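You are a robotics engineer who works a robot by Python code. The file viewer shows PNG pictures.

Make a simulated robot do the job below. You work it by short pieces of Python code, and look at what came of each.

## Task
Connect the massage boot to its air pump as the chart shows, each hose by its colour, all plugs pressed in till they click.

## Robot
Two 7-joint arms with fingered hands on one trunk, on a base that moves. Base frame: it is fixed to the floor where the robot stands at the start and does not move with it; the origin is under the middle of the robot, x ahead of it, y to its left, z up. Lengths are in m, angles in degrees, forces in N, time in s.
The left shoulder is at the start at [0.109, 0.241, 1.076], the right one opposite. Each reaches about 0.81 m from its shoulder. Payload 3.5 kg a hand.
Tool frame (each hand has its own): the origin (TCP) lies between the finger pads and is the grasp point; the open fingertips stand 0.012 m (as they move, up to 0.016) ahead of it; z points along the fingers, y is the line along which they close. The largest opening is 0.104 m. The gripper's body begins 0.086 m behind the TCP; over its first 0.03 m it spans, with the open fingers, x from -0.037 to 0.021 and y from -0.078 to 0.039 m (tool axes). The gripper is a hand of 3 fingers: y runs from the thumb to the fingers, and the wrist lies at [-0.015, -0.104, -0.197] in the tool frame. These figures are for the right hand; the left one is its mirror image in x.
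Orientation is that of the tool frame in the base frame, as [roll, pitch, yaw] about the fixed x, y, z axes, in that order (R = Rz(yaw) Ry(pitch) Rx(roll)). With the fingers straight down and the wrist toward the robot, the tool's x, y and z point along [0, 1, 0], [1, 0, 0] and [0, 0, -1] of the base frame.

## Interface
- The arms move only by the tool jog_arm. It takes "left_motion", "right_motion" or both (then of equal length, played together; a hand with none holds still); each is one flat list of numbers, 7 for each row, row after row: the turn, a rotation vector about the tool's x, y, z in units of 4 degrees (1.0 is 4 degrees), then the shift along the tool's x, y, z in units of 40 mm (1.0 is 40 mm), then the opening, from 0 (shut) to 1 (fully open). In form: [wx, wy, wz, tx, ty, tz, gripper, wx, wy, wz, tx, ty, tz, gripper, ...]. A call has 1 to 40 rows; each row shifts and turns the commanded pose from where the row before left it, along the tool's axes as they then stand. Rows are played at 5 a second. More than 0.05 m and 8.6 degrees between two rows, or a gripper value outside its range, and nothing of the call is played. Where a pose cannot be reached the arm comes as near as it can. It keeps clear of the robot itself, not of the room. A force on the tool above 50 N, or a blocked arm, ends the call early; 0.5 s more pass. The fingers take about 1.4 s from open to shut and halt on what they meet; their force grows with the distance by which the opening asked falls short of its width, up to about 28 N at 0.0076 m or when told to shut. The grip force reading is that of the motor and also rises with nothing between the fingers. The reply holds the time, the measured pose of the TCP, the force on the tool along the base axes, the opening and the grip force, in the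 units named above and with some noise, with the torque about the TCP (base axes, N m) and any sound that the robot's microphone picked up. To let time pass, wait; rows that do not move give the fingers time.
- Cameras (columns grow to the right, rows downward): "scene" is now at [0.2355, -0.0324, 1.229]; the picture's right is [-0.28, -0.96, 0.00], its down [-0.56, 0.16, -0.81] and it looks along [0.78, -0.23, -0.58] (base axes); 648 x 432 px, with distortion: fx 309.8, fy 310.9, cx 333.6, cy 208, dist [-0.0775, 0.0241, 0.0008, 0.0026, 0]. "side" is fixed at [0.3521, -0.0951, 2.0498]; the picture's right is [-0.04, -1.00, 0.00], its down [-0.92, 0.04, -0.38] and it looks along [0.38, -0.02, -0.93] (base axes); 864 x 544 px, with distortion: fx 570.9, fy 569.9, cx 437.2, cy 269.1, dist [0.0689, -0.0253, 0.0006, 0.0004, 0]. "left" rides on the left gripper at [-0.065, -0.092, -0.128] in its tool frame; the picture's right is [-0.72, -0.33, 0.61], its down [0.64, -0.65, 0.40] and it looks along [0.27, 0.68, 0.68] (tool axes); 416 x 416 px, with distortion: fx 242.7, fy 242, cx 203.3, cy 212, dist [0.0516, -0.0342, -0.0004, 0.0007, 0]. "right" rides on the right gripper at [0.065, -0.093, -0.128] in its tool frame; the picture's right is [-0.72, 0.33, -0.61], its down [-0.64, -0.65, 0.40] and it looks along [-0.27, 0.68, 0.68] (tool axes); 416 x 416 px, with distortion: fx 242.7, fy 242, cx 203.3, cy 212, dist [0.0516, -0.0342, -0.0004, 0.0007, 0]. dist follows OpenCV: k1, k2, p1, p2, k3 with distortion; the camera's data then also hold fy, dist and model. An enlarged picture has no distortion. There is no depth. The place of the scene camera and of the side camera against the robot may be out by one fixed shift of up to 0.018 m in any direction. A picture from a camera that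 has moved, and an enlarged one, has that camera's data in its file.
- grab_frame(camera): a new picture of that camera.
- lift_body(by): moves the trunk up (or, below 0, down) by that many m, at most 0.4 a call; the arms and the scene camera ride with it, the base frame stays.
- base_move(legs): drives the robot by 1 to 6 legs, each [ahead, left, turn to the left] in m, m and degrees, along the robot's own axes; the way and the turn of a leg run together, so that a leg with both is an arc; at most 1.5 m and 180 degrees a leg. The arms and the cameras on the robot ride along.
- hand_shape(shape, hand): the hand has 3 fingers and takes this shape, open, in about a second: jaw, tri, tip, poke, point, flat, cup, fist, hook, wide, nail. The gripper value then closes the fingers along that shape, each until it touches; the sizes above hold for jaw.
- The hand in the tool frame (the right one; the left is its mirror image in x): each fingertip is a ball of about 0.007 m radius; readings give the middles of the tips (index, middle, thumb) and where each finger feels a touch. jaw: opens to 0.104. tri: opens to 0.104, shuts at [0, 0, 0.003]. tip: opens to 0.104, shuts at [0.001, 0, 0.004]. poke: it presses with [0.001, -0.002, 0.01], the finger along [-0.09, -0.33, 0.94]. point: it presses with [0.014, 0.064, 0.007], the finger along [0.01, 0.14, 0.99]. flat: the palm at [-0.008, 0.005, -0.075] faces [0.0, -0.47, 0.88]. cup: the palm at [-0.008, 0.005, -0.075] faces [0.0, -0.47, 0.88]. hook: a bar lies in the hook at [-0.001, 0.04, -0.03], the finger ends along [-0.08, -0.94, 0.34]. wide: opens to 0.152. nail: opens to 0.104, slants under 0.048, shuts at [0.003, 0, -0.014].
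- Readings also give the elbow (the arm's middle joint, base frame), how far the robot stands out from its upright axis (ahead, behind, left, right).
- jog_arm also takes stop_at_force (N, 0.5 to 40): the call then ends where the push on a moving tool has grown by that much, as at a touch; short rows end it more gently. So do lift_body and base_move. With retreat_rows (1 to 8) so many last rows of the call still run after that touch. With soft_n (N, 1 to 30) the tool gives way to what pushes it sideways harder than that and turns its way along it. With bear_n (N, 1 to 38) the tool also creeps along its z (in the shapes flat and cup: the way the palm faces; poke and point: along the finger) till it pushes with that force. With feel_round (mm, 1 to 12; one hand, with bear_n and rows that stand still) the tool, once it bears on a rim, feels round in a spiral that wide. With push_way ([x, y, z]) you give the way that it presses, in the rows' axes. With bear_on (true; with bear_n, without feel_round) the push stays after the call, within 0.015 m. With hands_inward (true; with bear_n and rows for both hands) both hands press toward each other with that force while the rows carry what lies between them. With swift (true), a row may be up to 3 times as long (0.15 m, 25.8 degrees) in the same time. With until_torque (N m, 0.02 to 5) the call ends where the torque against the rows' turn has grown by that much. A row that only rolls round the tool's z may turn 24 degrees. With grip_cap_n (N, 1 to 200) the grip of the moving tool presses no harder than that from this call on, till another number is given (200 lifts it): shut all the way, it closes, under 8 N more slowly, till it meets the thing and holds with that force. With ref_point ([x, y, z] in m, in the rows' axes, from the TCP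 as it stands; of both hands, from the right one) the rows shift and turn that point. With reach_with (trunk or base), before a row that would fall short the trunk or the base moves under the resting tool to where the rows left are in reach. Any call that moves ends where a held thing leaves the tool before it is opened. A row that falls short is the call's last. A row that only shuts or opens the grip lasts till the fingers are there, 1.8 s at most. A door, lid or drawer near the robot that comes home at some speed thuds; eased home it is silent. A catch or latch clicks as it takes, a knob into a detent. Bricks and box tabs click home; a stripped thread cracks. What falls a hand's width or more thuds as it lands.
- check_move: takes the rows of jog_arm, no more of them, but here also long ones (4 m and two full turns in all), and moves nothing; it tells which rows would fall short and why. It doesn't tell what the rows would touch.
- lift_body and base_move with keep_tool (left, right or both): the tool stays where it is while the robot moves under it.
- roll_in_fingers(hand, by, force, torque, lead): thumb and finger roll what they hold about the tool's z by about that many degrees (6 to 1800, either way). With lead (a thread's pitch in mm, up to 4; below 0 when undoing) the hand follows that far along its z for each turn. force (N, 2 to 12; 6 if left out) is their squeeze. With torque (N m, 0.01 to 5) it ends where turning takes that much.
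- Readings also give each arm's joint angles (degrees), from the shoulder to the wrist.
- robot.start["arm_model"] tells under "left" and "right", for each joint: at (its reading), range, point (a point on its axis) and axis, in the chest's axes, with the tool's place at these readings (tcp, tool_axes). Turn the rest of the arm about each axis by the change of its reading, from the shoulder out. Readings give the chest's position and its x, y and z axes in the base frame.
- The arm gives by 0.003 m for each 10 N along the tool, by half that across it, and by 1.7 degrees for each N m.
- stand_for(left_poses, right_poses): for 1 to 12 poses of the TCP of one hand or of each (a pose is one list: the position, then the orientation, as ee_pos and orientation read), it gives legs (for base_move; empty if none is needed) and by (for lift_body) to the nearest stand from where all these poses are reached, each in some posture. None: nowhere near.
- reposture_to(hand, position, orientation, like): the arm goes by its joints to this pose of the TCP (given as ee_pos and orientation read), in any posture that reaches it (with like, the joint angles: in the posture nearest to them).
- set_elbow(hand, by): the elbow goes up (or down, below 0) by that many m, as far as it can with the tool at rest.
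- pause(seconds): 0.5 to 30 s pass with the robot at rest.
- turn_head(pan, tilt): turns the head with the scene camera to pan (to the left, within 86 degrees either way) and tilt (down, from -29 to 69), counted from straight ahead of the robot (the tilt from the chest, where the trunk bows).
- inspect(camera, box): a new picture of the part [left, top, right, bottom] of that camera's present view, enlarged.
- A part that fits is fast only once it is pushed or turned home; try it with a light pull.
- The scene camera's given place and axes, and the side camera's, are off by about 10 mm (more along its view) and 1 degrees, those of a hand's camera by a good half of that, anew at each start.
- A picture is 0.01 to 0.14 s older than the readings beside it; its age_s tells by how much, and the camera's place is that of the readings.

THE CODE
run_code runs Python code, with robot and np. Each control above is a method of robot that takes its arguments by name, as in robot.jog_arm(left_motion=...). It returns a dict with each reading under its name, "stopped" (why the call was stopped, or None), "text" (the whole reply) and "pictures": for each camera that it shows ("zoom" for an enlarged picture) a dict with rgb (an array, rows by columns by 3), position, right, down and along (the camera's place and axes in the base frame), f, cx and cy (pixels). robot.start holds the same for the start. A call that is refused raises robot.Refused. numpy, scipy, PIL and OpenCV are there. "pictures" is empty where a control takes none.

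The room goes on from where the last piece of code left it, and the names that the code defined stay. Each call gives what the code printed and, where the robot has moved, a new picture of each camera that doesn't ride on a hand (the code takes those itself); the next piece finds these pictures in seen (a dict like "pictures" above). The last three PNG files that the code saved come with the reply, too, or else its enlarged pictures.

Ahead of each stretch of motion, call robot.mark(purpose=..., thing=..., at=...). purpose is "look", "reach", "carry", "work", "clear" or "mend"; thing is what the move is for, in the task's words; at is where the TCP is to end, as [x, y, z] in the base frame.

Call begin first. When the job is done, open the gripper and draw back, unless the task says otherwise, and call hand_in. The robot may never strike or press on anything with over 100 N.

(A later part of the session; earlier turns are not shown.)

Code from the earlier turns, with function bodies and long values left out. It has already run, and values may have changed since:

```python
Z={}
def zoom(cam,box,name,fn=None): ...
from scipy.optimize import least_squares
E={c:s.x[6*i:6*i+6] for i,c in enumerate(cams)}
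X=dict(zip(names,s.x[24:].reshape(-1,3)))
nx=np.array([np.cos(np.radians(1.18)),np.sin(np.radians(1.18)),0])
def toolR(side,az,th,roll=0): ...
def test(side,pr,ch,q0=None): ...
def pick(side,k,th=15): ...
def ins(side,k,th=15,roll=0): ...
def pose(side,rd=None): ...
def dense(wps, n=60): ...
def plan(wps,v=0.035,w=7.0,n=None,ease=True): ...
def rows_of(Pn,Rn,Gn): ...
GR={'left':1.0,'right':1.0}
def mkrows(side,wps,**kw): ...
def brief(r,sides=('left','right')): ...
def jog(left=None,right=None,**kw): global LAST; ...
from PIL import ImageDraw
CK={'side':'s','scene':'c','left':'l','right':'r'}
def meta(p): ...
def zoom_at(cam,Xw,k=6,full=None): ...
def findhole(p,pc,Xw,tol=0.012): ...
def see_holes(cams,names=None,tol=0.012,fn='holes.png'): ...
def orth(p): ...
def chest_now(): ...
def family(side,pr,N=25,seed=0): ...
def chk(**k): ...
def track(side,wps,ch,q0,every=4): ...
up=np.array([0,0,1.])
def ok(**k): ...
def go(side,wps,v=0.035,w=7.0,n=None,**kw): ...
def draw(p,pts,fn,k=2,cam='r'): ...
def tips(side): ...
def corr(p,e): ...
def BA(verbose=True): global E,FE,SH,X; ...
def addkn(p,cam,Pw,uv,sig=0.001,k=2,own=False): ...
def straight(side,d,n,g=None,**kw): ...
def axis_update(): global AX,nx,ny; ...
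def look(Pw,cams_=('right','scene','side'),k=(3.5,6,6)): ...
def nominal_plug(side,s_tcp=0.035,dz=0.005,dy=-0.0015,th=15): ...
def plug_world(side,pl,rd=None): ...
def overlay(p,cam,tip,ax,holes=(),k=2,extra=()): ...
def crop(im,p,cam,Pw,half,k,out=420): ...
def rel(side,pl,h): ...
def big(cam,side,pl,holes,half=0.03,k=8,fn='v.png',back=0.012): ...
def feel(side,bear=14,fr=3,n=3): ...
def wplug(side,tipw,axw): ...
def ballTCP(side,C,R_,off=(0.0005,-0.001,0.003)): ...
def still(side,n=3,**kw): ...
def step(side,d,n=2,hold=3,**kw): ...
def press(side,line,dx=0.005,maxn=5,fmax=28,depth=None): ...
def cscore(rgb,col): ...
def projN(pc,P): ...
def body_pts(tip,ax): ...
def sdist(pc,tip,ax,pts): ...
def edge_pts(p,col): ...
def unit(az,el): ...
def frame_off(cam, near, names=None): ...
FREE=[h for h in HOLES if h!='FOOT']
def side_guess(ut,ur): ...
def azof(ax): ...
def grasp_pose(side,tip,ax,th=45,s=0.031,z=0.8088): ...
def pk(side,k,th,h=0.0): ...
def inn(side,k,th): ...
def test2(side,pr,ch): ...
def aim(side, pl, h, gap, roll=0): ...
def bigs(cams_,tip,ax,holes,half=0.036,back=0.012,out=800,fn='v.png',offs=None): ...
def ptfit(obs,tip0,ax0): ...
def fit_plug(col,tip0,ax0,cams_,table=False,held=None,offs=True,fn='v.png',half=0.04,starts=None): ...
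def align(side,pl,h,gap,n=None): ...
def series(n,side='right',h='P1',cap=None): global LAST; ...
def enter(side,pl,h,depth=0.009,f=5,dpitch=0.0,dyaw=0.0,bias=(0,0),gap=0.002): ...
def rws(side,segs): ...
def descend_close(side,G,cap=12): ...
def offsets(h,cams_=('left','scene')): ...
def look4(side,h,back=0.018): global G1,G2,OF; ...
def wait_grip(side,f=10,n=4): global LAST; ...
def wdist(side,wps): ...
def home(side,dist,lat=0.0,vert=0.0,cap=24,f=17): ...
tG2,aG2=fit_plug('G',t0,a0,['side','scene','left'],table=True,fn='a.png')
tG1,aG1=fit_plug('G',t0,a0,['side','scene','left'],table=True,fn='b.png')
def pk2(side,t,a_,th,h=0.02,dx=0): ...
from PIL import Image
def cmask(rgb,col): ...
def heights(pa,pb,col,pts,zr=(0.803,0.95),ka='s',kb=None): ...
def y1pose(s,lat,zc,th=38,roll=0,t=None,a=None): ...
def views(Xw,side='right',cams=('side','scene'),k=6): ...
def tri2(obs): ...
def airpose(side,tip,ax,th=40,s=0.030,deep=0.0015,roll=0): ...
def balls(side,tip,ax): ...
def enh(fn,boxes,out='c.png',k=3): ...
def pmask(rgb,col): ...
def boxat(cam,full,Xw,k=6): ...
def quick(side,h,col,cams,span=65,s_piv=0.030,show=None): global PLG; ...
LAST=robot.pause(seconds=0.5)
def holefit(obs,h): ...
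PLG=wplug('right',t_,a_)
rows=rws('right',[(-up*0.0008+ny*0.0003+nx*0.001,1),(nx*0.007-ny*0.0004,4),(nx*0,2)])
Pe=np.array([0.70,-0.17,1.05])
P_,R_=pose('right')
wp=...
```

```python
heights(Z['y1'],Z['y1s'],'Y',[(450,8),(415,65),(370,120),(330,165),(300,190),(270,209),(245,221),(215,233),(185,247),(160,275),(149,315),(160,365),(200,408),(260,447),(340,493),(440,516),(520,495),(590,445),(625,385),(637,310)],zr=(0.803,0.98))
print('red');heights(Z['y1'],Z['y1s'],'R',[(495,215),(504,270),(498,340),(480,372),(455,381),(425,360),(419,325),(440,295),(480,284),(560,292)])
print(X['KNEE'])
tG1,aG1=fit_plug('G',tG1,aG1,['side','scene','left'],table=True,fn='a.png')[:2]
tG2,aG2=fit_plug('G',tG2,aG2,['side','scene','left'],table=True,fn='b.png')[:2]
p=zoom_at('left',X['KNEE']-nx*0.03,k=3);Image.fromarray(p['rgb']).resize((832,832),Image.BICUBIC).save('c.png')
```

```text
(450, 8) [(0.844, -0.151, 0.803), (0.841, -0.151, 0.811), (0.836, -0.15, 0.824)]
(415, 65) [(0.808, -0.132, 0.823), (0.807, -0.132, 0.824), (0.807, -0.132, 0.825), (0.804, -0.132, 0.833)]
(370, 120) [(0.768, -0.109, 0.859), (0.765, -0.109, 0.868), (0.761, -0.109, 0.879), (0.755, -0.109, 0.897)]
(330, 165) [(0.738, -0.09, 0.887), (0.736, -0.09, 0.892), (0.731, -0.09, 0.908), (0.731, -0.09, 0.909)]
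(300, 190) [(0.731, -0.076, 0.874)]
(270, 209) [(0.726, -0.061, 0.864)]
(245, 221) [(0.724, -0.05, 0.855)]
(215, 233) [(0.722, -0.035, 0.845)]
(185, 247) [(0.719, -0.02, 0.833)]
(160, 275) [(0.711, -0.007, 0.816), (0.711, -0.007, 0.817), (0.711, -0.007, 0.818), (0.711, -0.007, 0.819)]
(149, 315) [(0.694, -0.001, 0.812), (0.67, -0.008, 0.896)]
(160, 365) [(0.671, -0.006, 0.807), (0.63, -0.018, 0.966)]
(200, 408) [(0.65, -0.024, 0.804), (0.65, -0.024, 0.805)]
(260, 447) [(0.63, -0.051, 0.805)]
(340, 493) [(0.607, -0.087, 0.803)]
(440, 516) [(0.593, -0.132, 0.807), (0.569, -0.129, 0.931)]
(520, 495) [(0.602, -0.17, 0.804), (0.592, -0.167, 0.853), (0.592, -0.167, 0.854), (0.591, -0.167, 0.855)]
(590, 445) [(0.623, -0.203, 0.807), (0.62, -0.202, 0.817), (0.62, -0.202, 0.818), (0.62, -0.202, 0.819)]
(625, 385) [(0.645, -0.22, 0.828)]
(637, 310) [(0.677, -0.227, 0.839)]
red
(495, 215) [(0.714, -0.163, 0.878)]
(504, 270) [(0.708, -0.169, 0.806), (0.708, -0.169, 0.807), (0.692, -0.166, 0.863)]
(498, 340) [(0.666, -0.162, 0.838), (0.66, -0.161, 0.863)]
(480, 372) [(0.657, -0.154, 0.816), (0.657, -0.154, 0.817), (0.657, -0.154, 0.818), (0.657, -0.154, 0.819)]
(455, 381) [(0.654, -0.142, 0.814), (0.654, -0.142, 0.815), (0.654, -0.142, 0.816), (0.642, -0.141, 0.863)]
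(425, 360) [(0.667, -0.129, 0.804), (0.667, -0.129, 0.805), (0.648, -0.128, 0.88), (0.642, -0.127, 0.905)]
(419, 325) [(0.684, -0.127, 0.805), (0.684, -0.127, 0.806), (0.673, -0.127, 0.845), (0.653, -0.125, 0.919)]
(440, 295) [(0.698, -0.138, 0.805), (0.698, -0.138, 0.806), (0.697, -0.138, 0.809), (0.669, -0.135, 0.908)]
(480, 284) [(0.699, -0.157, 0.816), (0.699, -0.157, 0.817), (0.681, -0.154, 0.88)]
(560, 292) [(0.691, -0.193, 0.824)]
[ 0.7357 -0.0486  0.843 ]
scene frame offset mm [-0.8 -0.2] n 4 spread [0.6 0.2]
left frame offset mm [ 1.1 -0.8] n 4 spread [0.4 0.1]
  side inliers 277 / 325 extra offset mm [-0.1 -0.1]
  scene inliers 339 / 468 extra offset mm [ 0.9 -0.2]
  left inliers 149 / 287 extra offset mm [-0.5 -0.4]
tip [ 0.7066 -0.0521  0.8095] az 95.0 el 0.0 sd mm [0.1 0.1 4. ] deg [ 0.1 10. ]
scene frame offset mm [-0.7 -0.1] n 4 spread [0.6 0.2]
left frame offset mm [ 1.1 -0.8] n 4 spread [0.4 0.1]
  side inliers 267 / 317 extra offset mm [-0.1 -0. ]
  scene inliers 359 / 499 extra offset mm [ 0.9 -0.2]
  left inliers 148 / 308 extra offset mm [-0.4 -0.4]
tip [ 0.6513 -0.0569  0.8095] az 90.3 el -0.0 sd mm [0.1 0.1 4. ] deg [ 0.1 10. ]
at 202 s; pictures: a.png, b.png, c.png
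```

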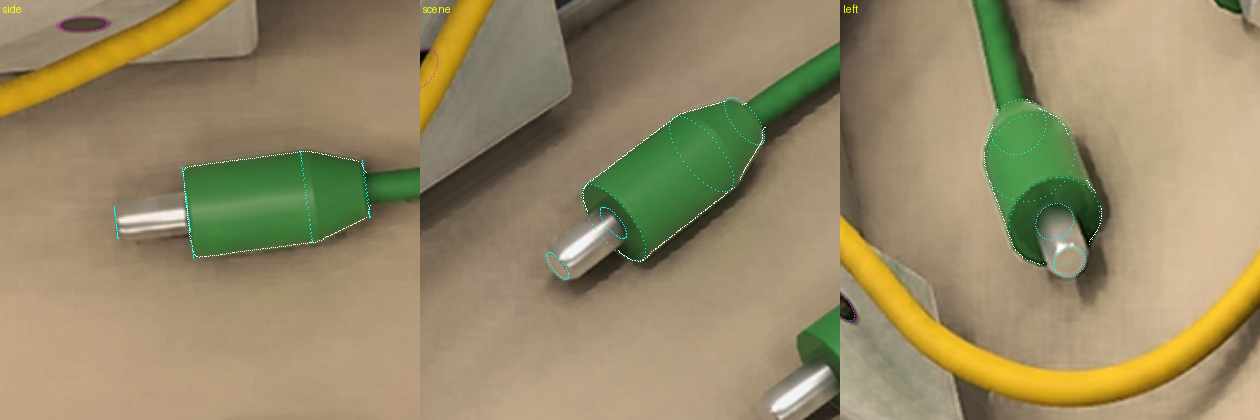

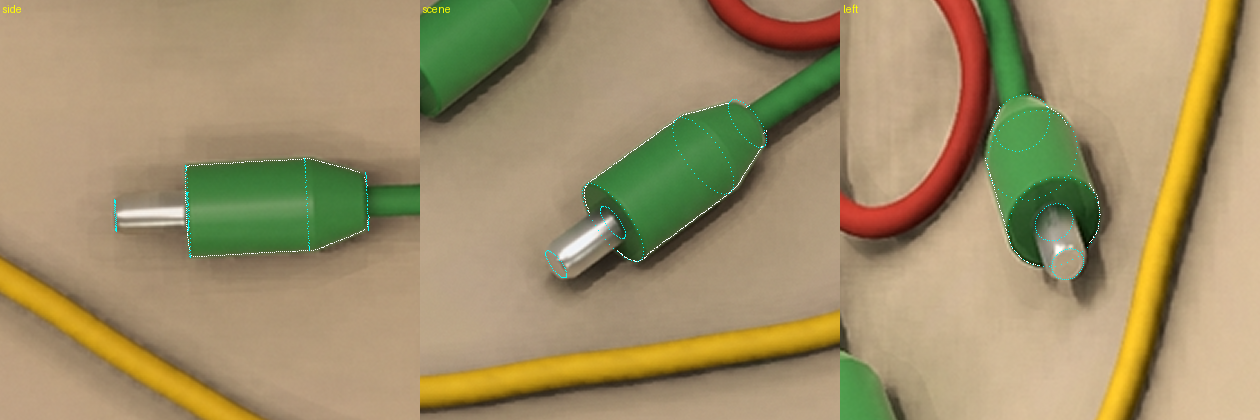

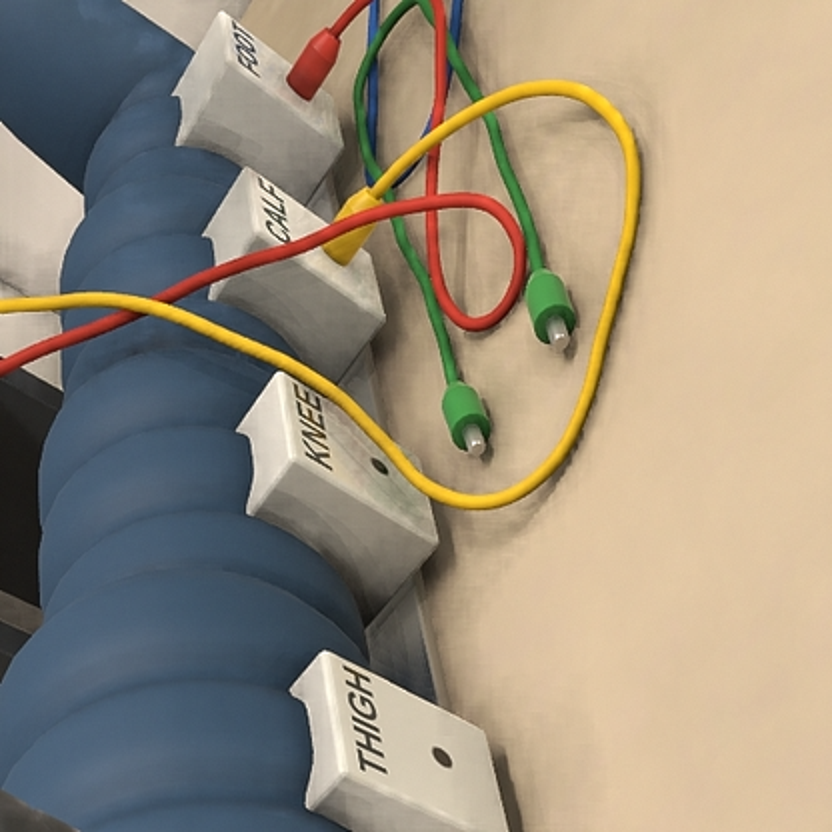

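```python
def leg_to(x,y,hd):
    bx,by,bh=LAST['robot x, y, heading'];c,s=np.cos(np.radians(bh)),np.sin(np.radians(bh));d=np.array([[c,s],[-s,c]])@[x-bx,y-by]
    th=np.radians(hd-bh)
    if abs(th)<1e-4: return [float(d[0]),float(d[1]),0.0]
    s_,c_=np.sin(th)/th,(1-np.cos(th))/th;a,l_=np.linalg.solve([[s_,-c_],[c_,s_]],d);return [float(a),float(l_),float(hd-bh)]
lg=leg_to(0.22,-0.08,-8);print(lg)
robot.mark(purpose='reach',thing='green hose and the yellow hose in front of KNEE',at=[0.707,0.066,1.037])
LAST=robot.base_move(legs=[lg]);brief(LAST);print(LAST['robot x, y, heading'],LAST['stands out'])
LAST=robot.turn_head(pan=-12,tilt=42)
LAST=robot.hand_shape(shape='tip',hand='left');GR['left']=1.0;brief(LAST,['left'])
```

```text
[0.05769443429826597, -0.2531858012828044, -17.7]
t 203.9 stopped: None
  left [0.7055, 0.0712, 1.0367] [179.0, -14.0, -0.5] F [-0.2, 0.6, 0.6] T [0.0, 0.0, -0.02] w 0.0503 gf 0.1
    q [99.7, 63.7, -52.1, 117.6, 110.3, -80.8, -28.8] el [0.5521, 0.3815, 1.0818] tips [[-0.0054, 0.0323, 0.0037], [0.0106, 0.0328, 0.0044], [-0.0007, -0.0323, 0.0034]]
  right [0.6278, -0.5647, 1.0514] [-180.0, 24.0, 174.1] F [-0.2, 0.0, 0.6] T [-0.01, 0.02, -0.01] w 0.035 gf 0.1
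    q [136.5, 83.4, -95.1, 90.4, 128.7, -89.4, -84.2] el [0.3054, -0.6288, 1.1069] tips [[-0.0002, 0.0236, 0.0036], [-0.0093, -0.0035, -0.0469], [-0.0002, -0.0251, 0.0025]]
[0.2174, -0.077, -8.2] [0.489, 0.24, 0.575, 0.607]
t 206.3 stopped: None
  left [0.7057, 0.0709, 1.0366] [179.0, -14.0, -0.5] F [-0.6, -0.1, 0.2] T [-0.01, -0.04, 0.02] w 0.0956 gf 0.2
    q [99.7, 63.8, -52.1, 117.6, 110.3, -80.8, -28.8] el [0.5501, 0.383, 1.0829] tips [[-0.0013, 0.0575, 0.0029], [0.0104, -0.0043, -0.0445], [-0.0004, -0.0594, 0.0013]]
at 206 s; pictures: scene, side
```

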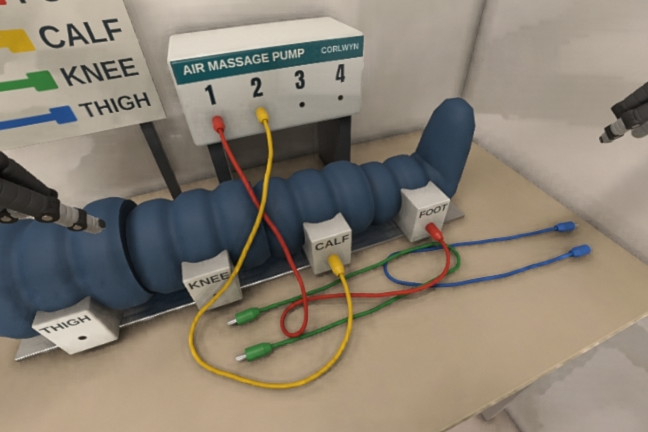

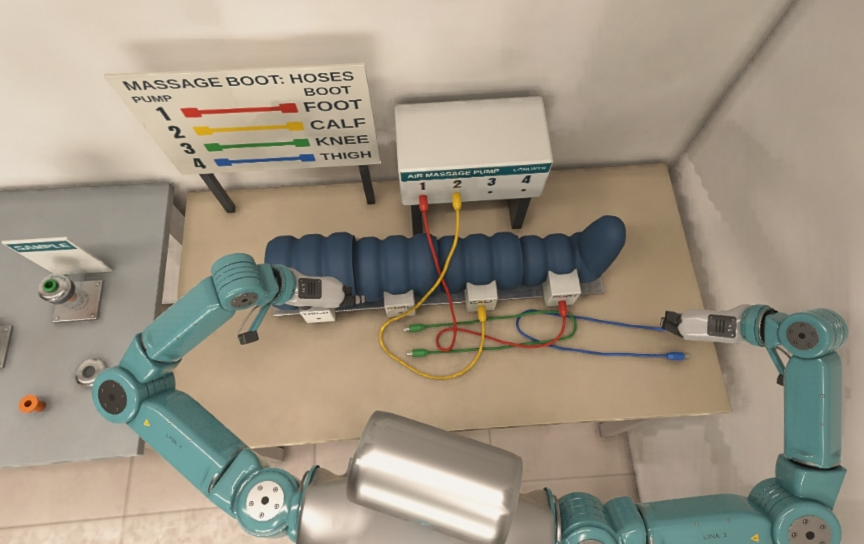

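```python
print(FREE);FREEall=list(FREE)
for cam in ('scene','left','right'):
    for k in ('P3','P4','THIGH'):
        print(k,end=' ');frame_off(cam,X[k],[k])
p=zoom('side',[350,270,530,384],'y1','a.png')
p=zoom('scene',[170,240,350,360],'y1s','b.png')
heights(Z['y1'],Z['y1s'],'Y',[(370,120),(330,165),(300,190),(270,209),(245,221),(215,233),(185,247),(170,261),(160,275),(152,295),(149,315),(152,340),(160,365)],zr=(0.803,0.93))
r=robot.grab_frame(camera='right');Image.fromarray(r['pictures']['right']['rgb']).resize((832,832),Image.BICUBIC).save('c.png')
```

```text
['P3', 'P4', 'THIGH', 'KNEE']
P3 scene frame offset mm [-0.1 -0.2] n 1 spread [0. 0.]
P4 scene frame offset mm [-0.2 -0.2] n 1 spread [0. 0.]
THIGH scene frame offset mm [ 0.1 -0.4] n 1 spread [0. 0.]
P3 left no holes
P4 left no holes
THIGH left frame offset mm [ 1.8 -0.3] n 1 spread [0. 0.]
P3 right no holes
P4 right no holes
THIGH right frame offset mm [ 0.8 -0.3] n 1 spread [0. 0.]
(370, 120) [(0.751, -0.109, 0.909)]
(330, 165) [(0.737, -0.09, 0.889)]
(300, 190) [(0.73, -0.076, 0.876)]
(270, 209) [(0.726, -0.061, 0.864)]
(245, 221) [(0.723, -0.05, 0.857)]
(215, 233) [(0.721, -0.035, 0.846), (0.721, -0.035, 0.847)]
(185, 247) [(0.718, -0.021, 0.836)]
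(170, 261) [(0.714, -0.013, 0.83)]
(160, 275) [(0.709, -0.008, 0.826)]
(152, 295) [(0.701, -0.004, 0.821), (0.7, -0.004, 0.822)]
(149, 315) [(0.693, -0.002, 0.815), (0.692, -0.002, 0.816), (0.692, -0.002, 0.817)]
(152, 340) [(0.682, -0.002, 0.81), (0.682, -0.002, 0.811)]
(160, 365) [(0.671, -0.005, 0.804)]
at 207 s; pictures: a.png, b.png, c.png
```

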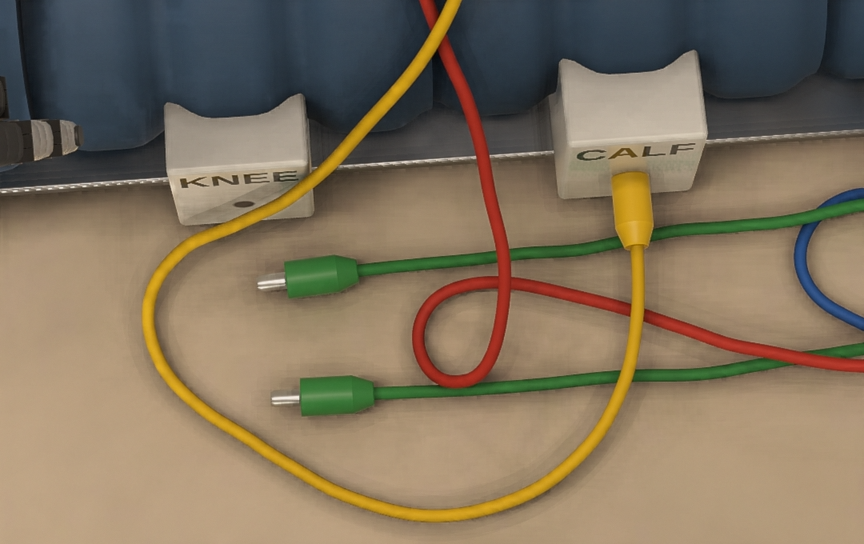

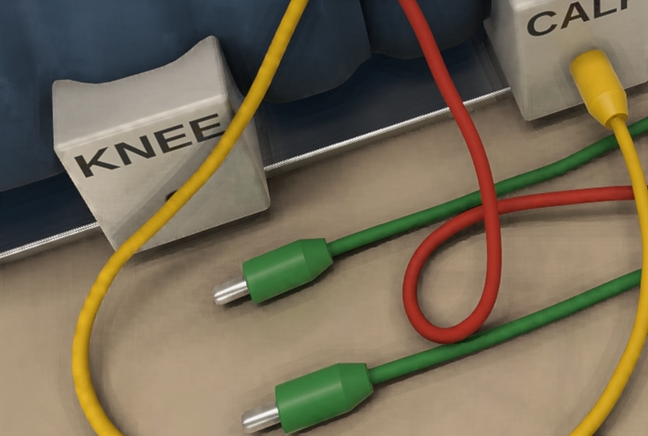

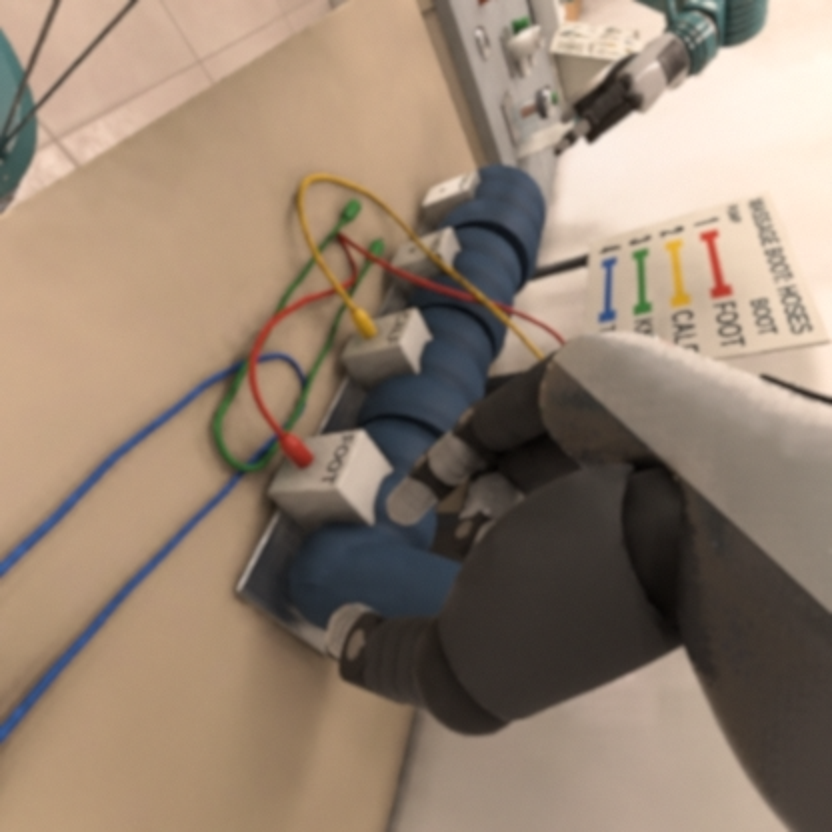

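```python
A_=np.array([0.7075,-0.007,0.825]);RA=toolR('left',-30,28);PA=ballTCP('left',A_+RA[:,2]*0.007,RA,(0,0,0.0035))
wp=[(PA-RA[:,2]*0.09,RA,0.25),(PA-RA[:,2]*0.03,RA,0.25),(PA,RA,0.25)]
print(wdist('left',wp))
robot.mark(purpose='reach',thing='yellow hose in front of the KNEE socket',at=[float(x) for x in PA])
go('left',wp,v=0.025)
views(A_,side='left',k=4)
```

```text
[0.35  0.337 0.314 0.3   0.294 0.294 0.302 0.322 0.335 0.341]
t 209.7 stopped: None
  left [0.7094, -0.0068, 0.8215] [179.9, -27.8, -29.8] F [0.1, 0.2, -0.2] T [-0.01, -0.01, -0.02] w 0.025 gf 0.1
    q [69.7, 57.8, -63.6, 119.6, 93.0, -54.4, -70.2] el [0.5536, 0.364, 0.9827] tips [[0.0002, 0.0193, 0.0042], [0.0093, -0.0034, -0.0467], [-0.0005, -0.0206, 0.0024]]
  >> left joints allow a turn about the tool's z of: [210.0, -180.0]
   err mm [ 0.5  1.  -0.4] deg [0.  0.2 0.2]
at 210 s; pictures: scene, side, a.png, b.png, c.png
```

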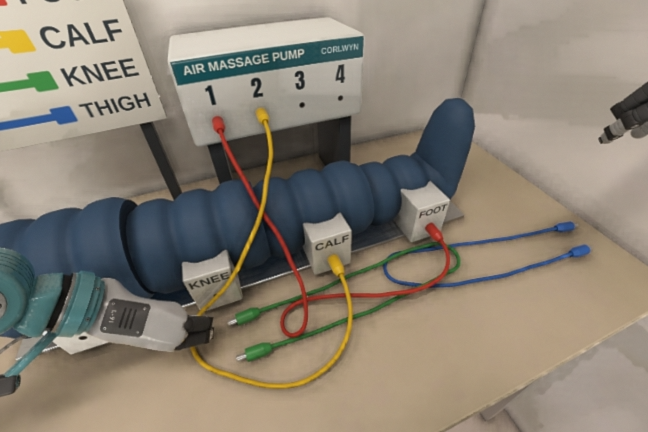

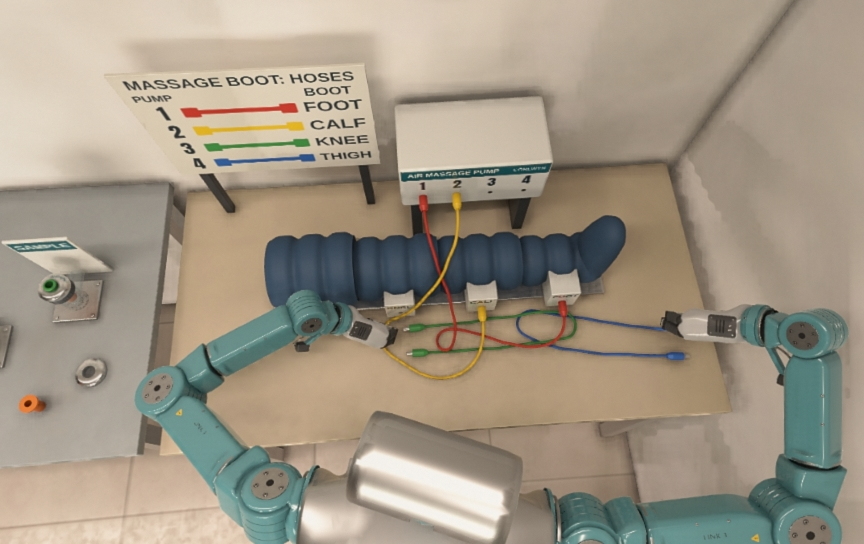

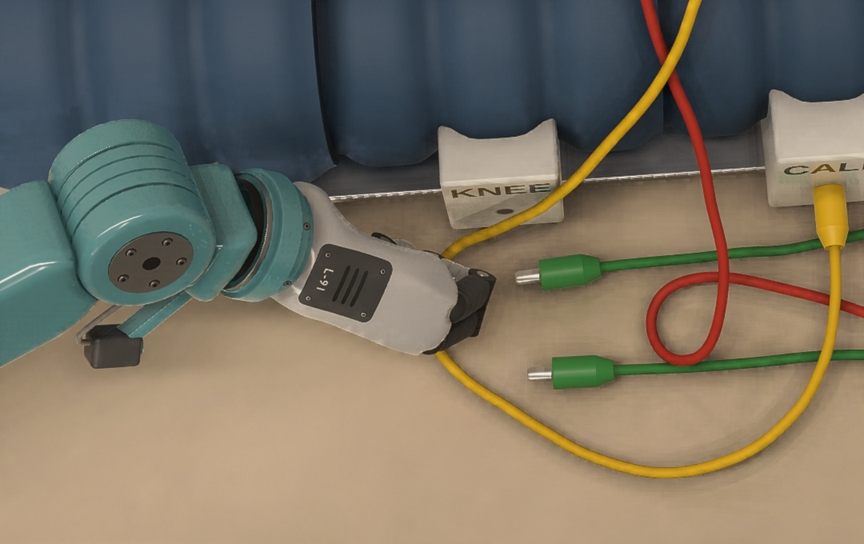

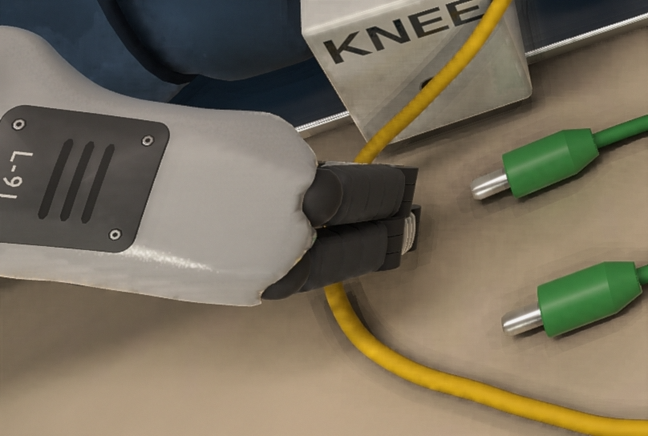

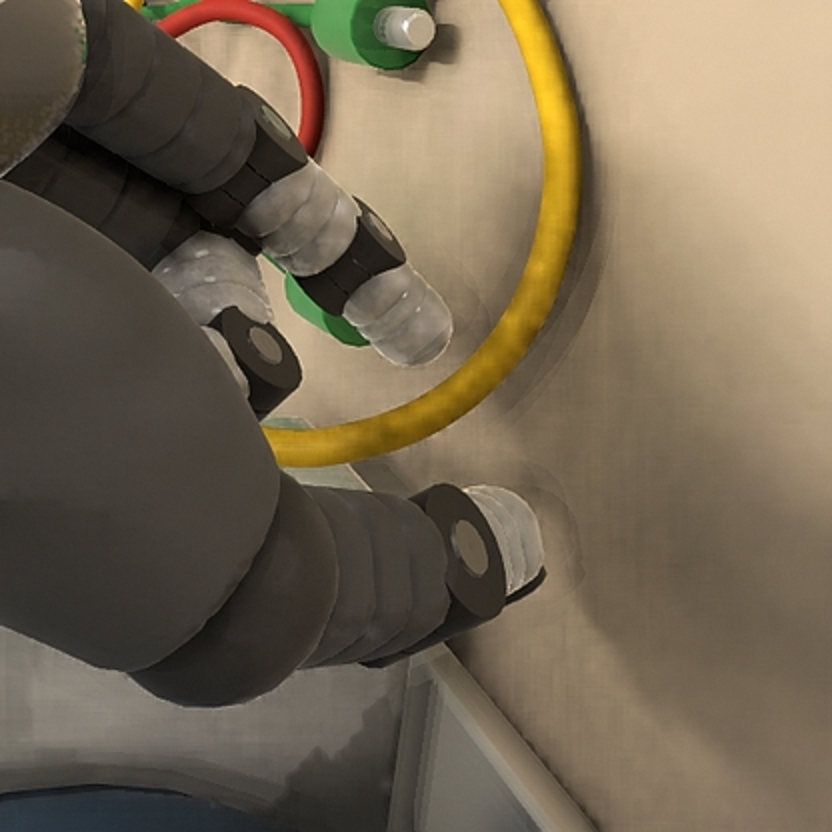

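```python
Pr=np.array([0.733,0.026,0.868])
robot.mark(purpose='carry',thing='yellow hose, laid over the KNEE block out of the way',at=[float(x) for x in Pr])
jog(left=[0,0,0,0,0,0,0.0]*2,grip_cap_n=9)
P_,R_=pose('left')
wp=[(np.array([0.706,0.002,0.87]),toolR('left',-28,28),0),(np.array([0.718,0.014,0.925]),toolR('left',-26,28),0),(np.array([0.752,0.022,0.932]),toolR('left',-25,30),0),(np.array([0.748,0.028,0.90]),toolR('left',-20,30),0),(Pr,toolR('left',-12,30),0)]
print(wdist('left',wp));go('left',wp,v=0.02)
views([0.74,-0.03,0.87],side='left',k=3.5)
```

```text
t 211.5 stopped: None
  left [0.7094, -0.0068, 0.8218] [179.9, -27.8, -29.8] F [0.2, 0.2, 0.1] T [-0.02, -0.01, -0.01] w 0.0002 gf 8.5
    q [69.7, 57.8, -63.6, 119.7, 93.0, -54.4, -70.2] el [0.5536, 0.364, 0.9827] tips [[-0.0011, 0.0057, 0.0048], [0.0089, -0.0035, -0.0501], [0.0, -0.0085, 0.0031]]
  >> left_mean force: [-0.07, -0.03, -0.13]
  >> right_mean force: [-0.07, -0.08, 0.02]
  >> left joints allow a turn about the tool's z of: [210.0, -180.0]
[0.343 0.336 0.327 0.327 0.342 0.357 0.34  0.322 0.313]
t 214.6 stopped: None
  left [0.7327, 0.0268, 0.8715] [179.9, -30.1, -12.0] F [0.1, 0.8, -1.0] T [0.03, 0.0, -0.01] w 0.0002 gf 5.4
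    q [73.5, 65.1, -60.1, 127.1, 82.9, -52.2, -46.7] el [0.536, 0.3878, 1.0131] tips [[-0.0013, 0.0049, 0.0035], [0.0094, -0.0024, -0.0572], [0.0015, -0.0107, 0.0046]]
  >> left joints allow a turn about the tool's z of: [220.0, -50.0]
   err mm [-0.3  0.8  3.5] deg [-0.1 -0.1 -0.1]
at 215 s; pictures: scene, side, a.png, b.png, c.png
```

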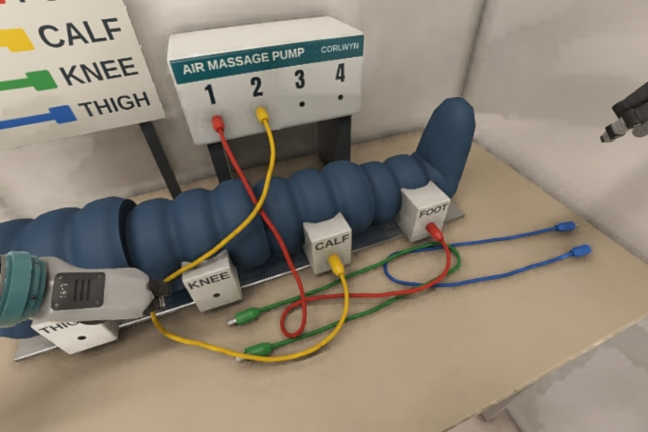

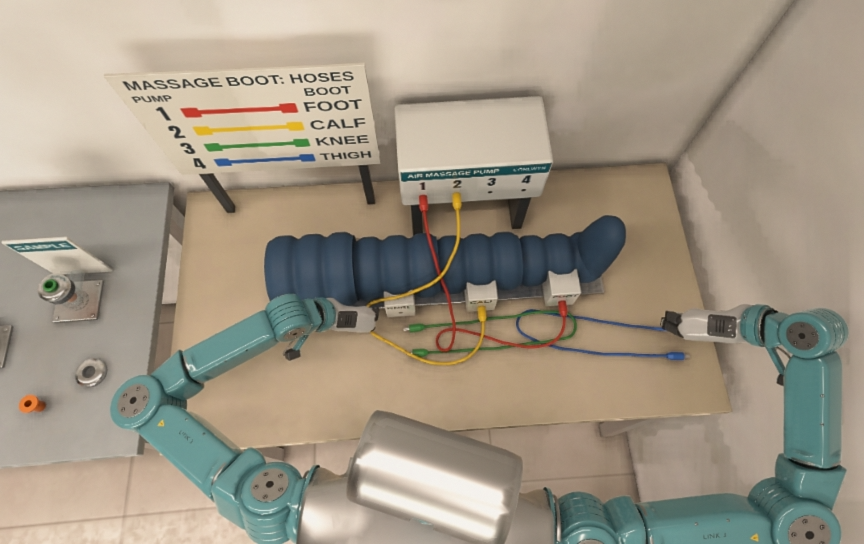

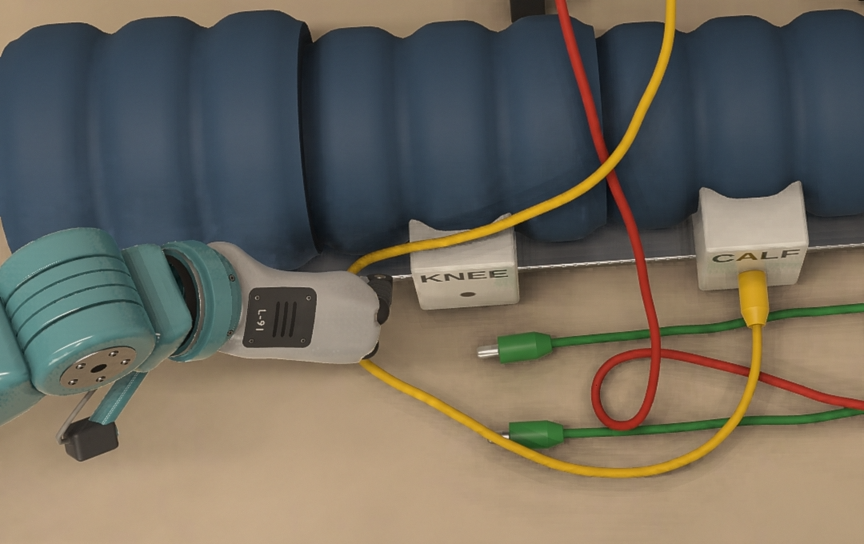

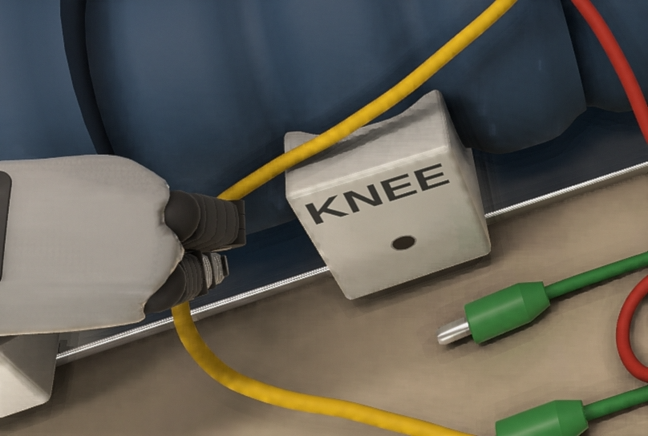

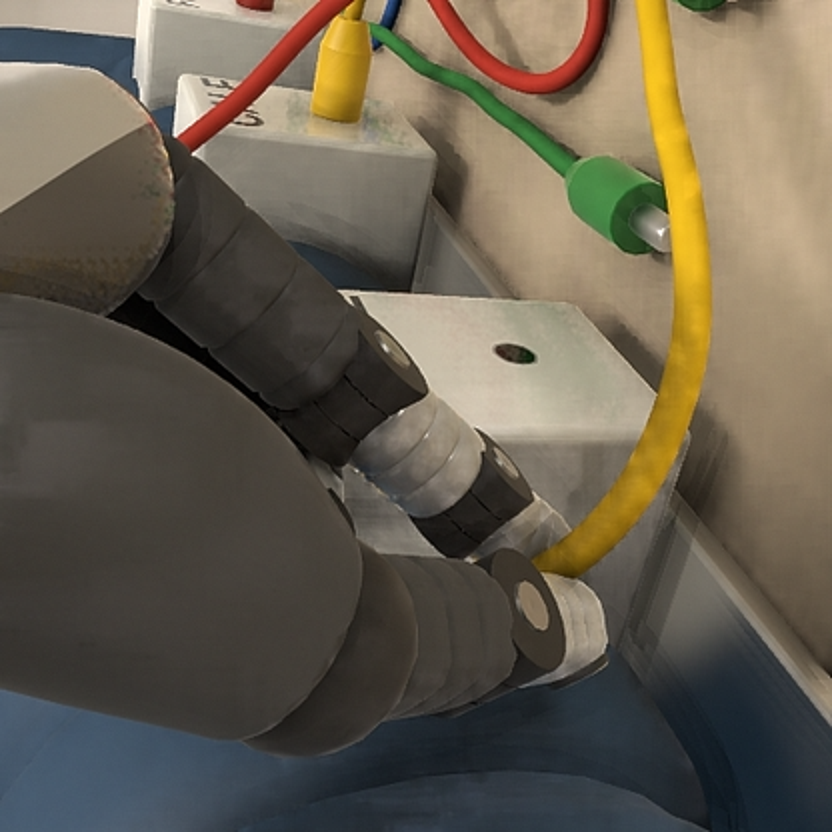

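```python
GG=grasp_pose('left',tG1,aG1,36,s=0.032);Hv=(GG[0]+np.array([-0.02,0.0,0.10]),GG[1])
robot.mark(purpose='clear',thing='yellow hose on the KNEE block',at=[0.705,0.03,0.93])
jog(left=[0,0,0,0,0,0,0.22],grip_cap_n=200)
P_,R_=pose('left')
robot.mark(purpose='reach',thing='green plug for KNEE',at=[float(x) for x in Hv[0]])
wp=[(P_-R_[:,2]*0.035+up*0.005,R_,0.22),(np.array([0.705,0.015,0.945]),toolR('left',15,28),0.25),(np.array([0.693,-0.05,0.94]),toolR('left',65,32),0.25),(Hv[0],Hv[1],0.25)]
print(wdist('left',wp));go('left',wp,v=0.025)
views([0.71,-0.07,0.86],side='left',k=3.5)
```

```text
t 215.6 stopped: None
  left [0.733, 0.0265, 0.8715] [179.8, -30.1, -12.0] F [0.8, 1.0, 0.3] T [0.0, 0.0, -0.01] w 0.0222 gf 0.0
    q [73.5, 65.0, -60.1, 127.0, 83.0, -52.2, -46.8] el [0.536, 0.3878, 1.0131] tips [[0.0, 0.0182, 0.0039], [0.0095, -0.004, -0.047], [-0.0001, -0.0199, 0.003]]
  >> left_mean force: [0.01, -0.13, -0.19]
  >> right_mean force: [0.0, -0.15, 0.02]
  >> left joints allow a turn about the tool's z of: [220.0, -50.0]
[0.312 0.303 0.288 0.274 0.264 0.256 0.249 0.244 0.243 0.247 0.255 0.268 0.284 0.303 0.324 0.346 0.369 0.393 0.409 0.416]
t 219.9 stopped: None
  left [0.6881, -0.0857, 0.9077] [179.7, -36.2, 95.3] F [-0.8, 0.1, -1.4] T [0.04, 0.0, 0.03] w 0.0255 gf 0.0
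    q [121.6, -2.5, -105.5, 100.5, 79.2, -115.1, 97.5] el [0.6431, 0.0645, 1.1549] tips [[0.0002, 0.0203, 0.0036], [0.0095, -0.004, -0.047], [0.0003, -0.0209, 0.0027]]
  >> left joints allow a turn about the tool's z of: [170.0, -40.0]
   err mm [-1.9 -0.9 -3.5] deg [ 0.2 -0.2  0.1]
at 220 s; pictures: scene, side, a.png, b.png, c.png
```

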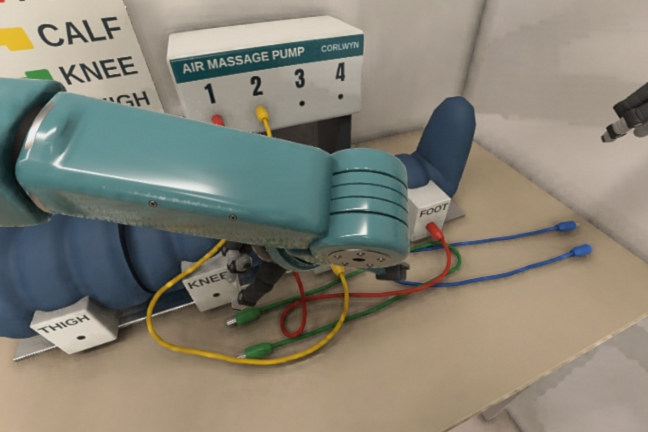

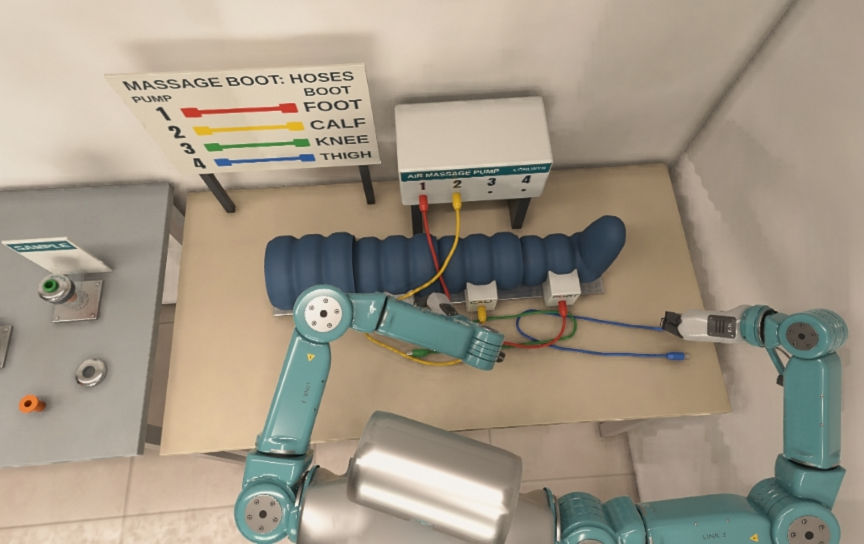

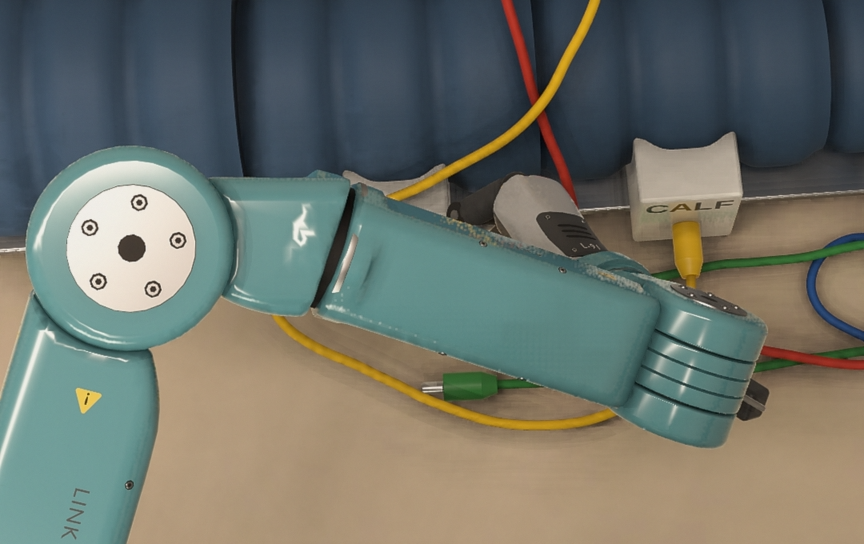

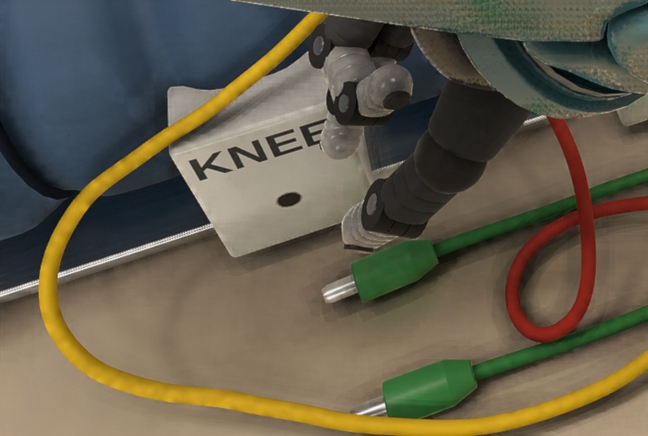

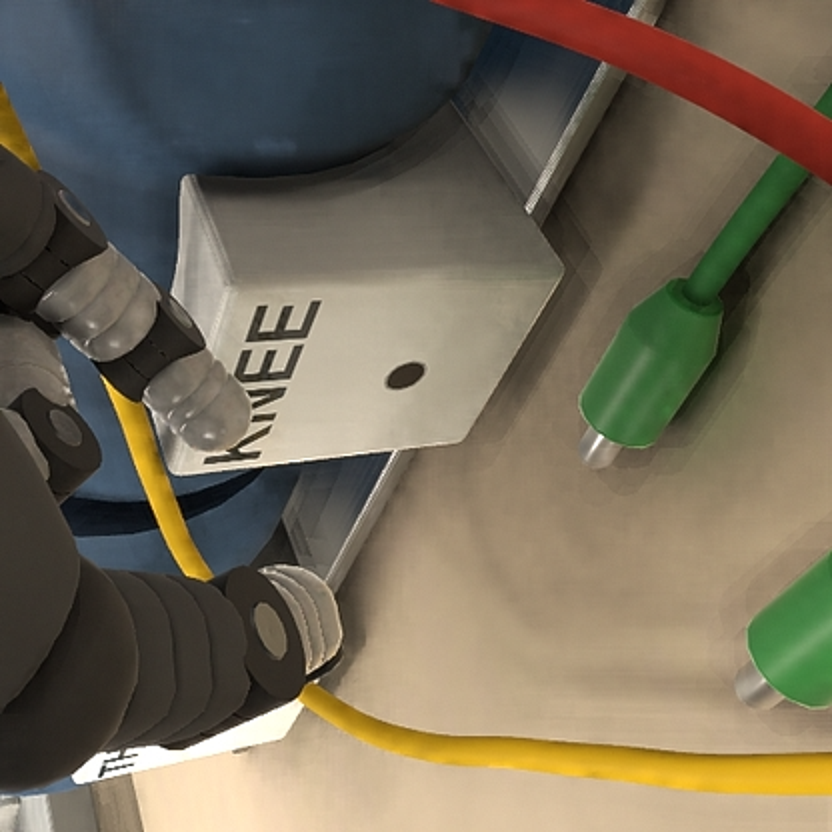

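```python
P_,R_=pose('left')
def toolpt(cam,uv,xt,scale=1.0):
    q=corr(Z[cam],E[CK[cam]]);f=lambda x:projN(q,(P_+R_@np.array([xt,x[0],x[1]]))[None])[0]-np.array(uv)*scale
    return least_squares(f,[0.03,-0.02],x_scale=0.001).x.round(4)
for xt in (-0.006,-0.008,-0.010): print('index PIP',xt,toolpt('left',(75,208),xt,0.5),'DIP',toolpt('left',(180,315),xt,0.5))
for xt in (0.020,0.023,0.026): print('middle PIP',xt,toolpt('scene',(319,47),xt),'DIP',toolpt('scene',(343,103),xt-0.004))
p=zoom_at('right',P_+up*0.03,k=6);Z['right']=p;q=corr(p,E[CK['right']])
im=Image.fromarray(p['rgb']).resize((1248,1248),Image.BICUBIC);d=ImageDraw.Draw(im)
for y in np.arange(0,0.061,0.01):
    for z in np.arange(-0.09,0.011,0.01):
        u,v=projN(q,(P_+R_@np.array([0,y,z]))[None])[0]*3+1;d.ellipse([u-2,v-2,u+2,v+2],fill='cyan' if y>0.001 else 'red')
im.save('a.png')
p=zoom_at('scene',P_+up*0.01,k=6);q=corr(p,E[CK['scene']]);Z['s2']=p
im=Image.fromarray(p['rgb']).resize((1296,864),Image.BICUBIC);d=ImageDraw.Draw(im)
for y in np.arange(0,0.061,0.01):
    for z in np.arange(-0.06,0.011,0.01):
        u,v=projN(q,(P_+R_@np.array([0.022,y,z]))[None])[0]*2+.5;d.ellipse([u-2,v-2,u+2,v+2],fill='cyan' if y>0.001 else 'red')
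im.save('b.png')
```

```text
index PIP -0.006 [ 0.0464 -0.0281] DIP [ 0.032  -0.0081]
index PIP -0.008 [ 0.042  -0.0311] DIP [ 0.0281 -0.0118]
index PIP -0.01 [ 0.0377 -0.0341] DIP [ 0.0242 -0.0154]
middle PIP 0.02 [ 0.0315 -0.0305] DIP [ 0.0062 -0.029 ]
middle PIP 0.023 [ 0.0261 -0.0352] DIP [ 0.0014 -0.0336]
middle PIP 0.026 [ 0.0206 -0.04  ] DIP [-0.0034 -0.0382]
at 220 s; pictures: a.png, b.png
```

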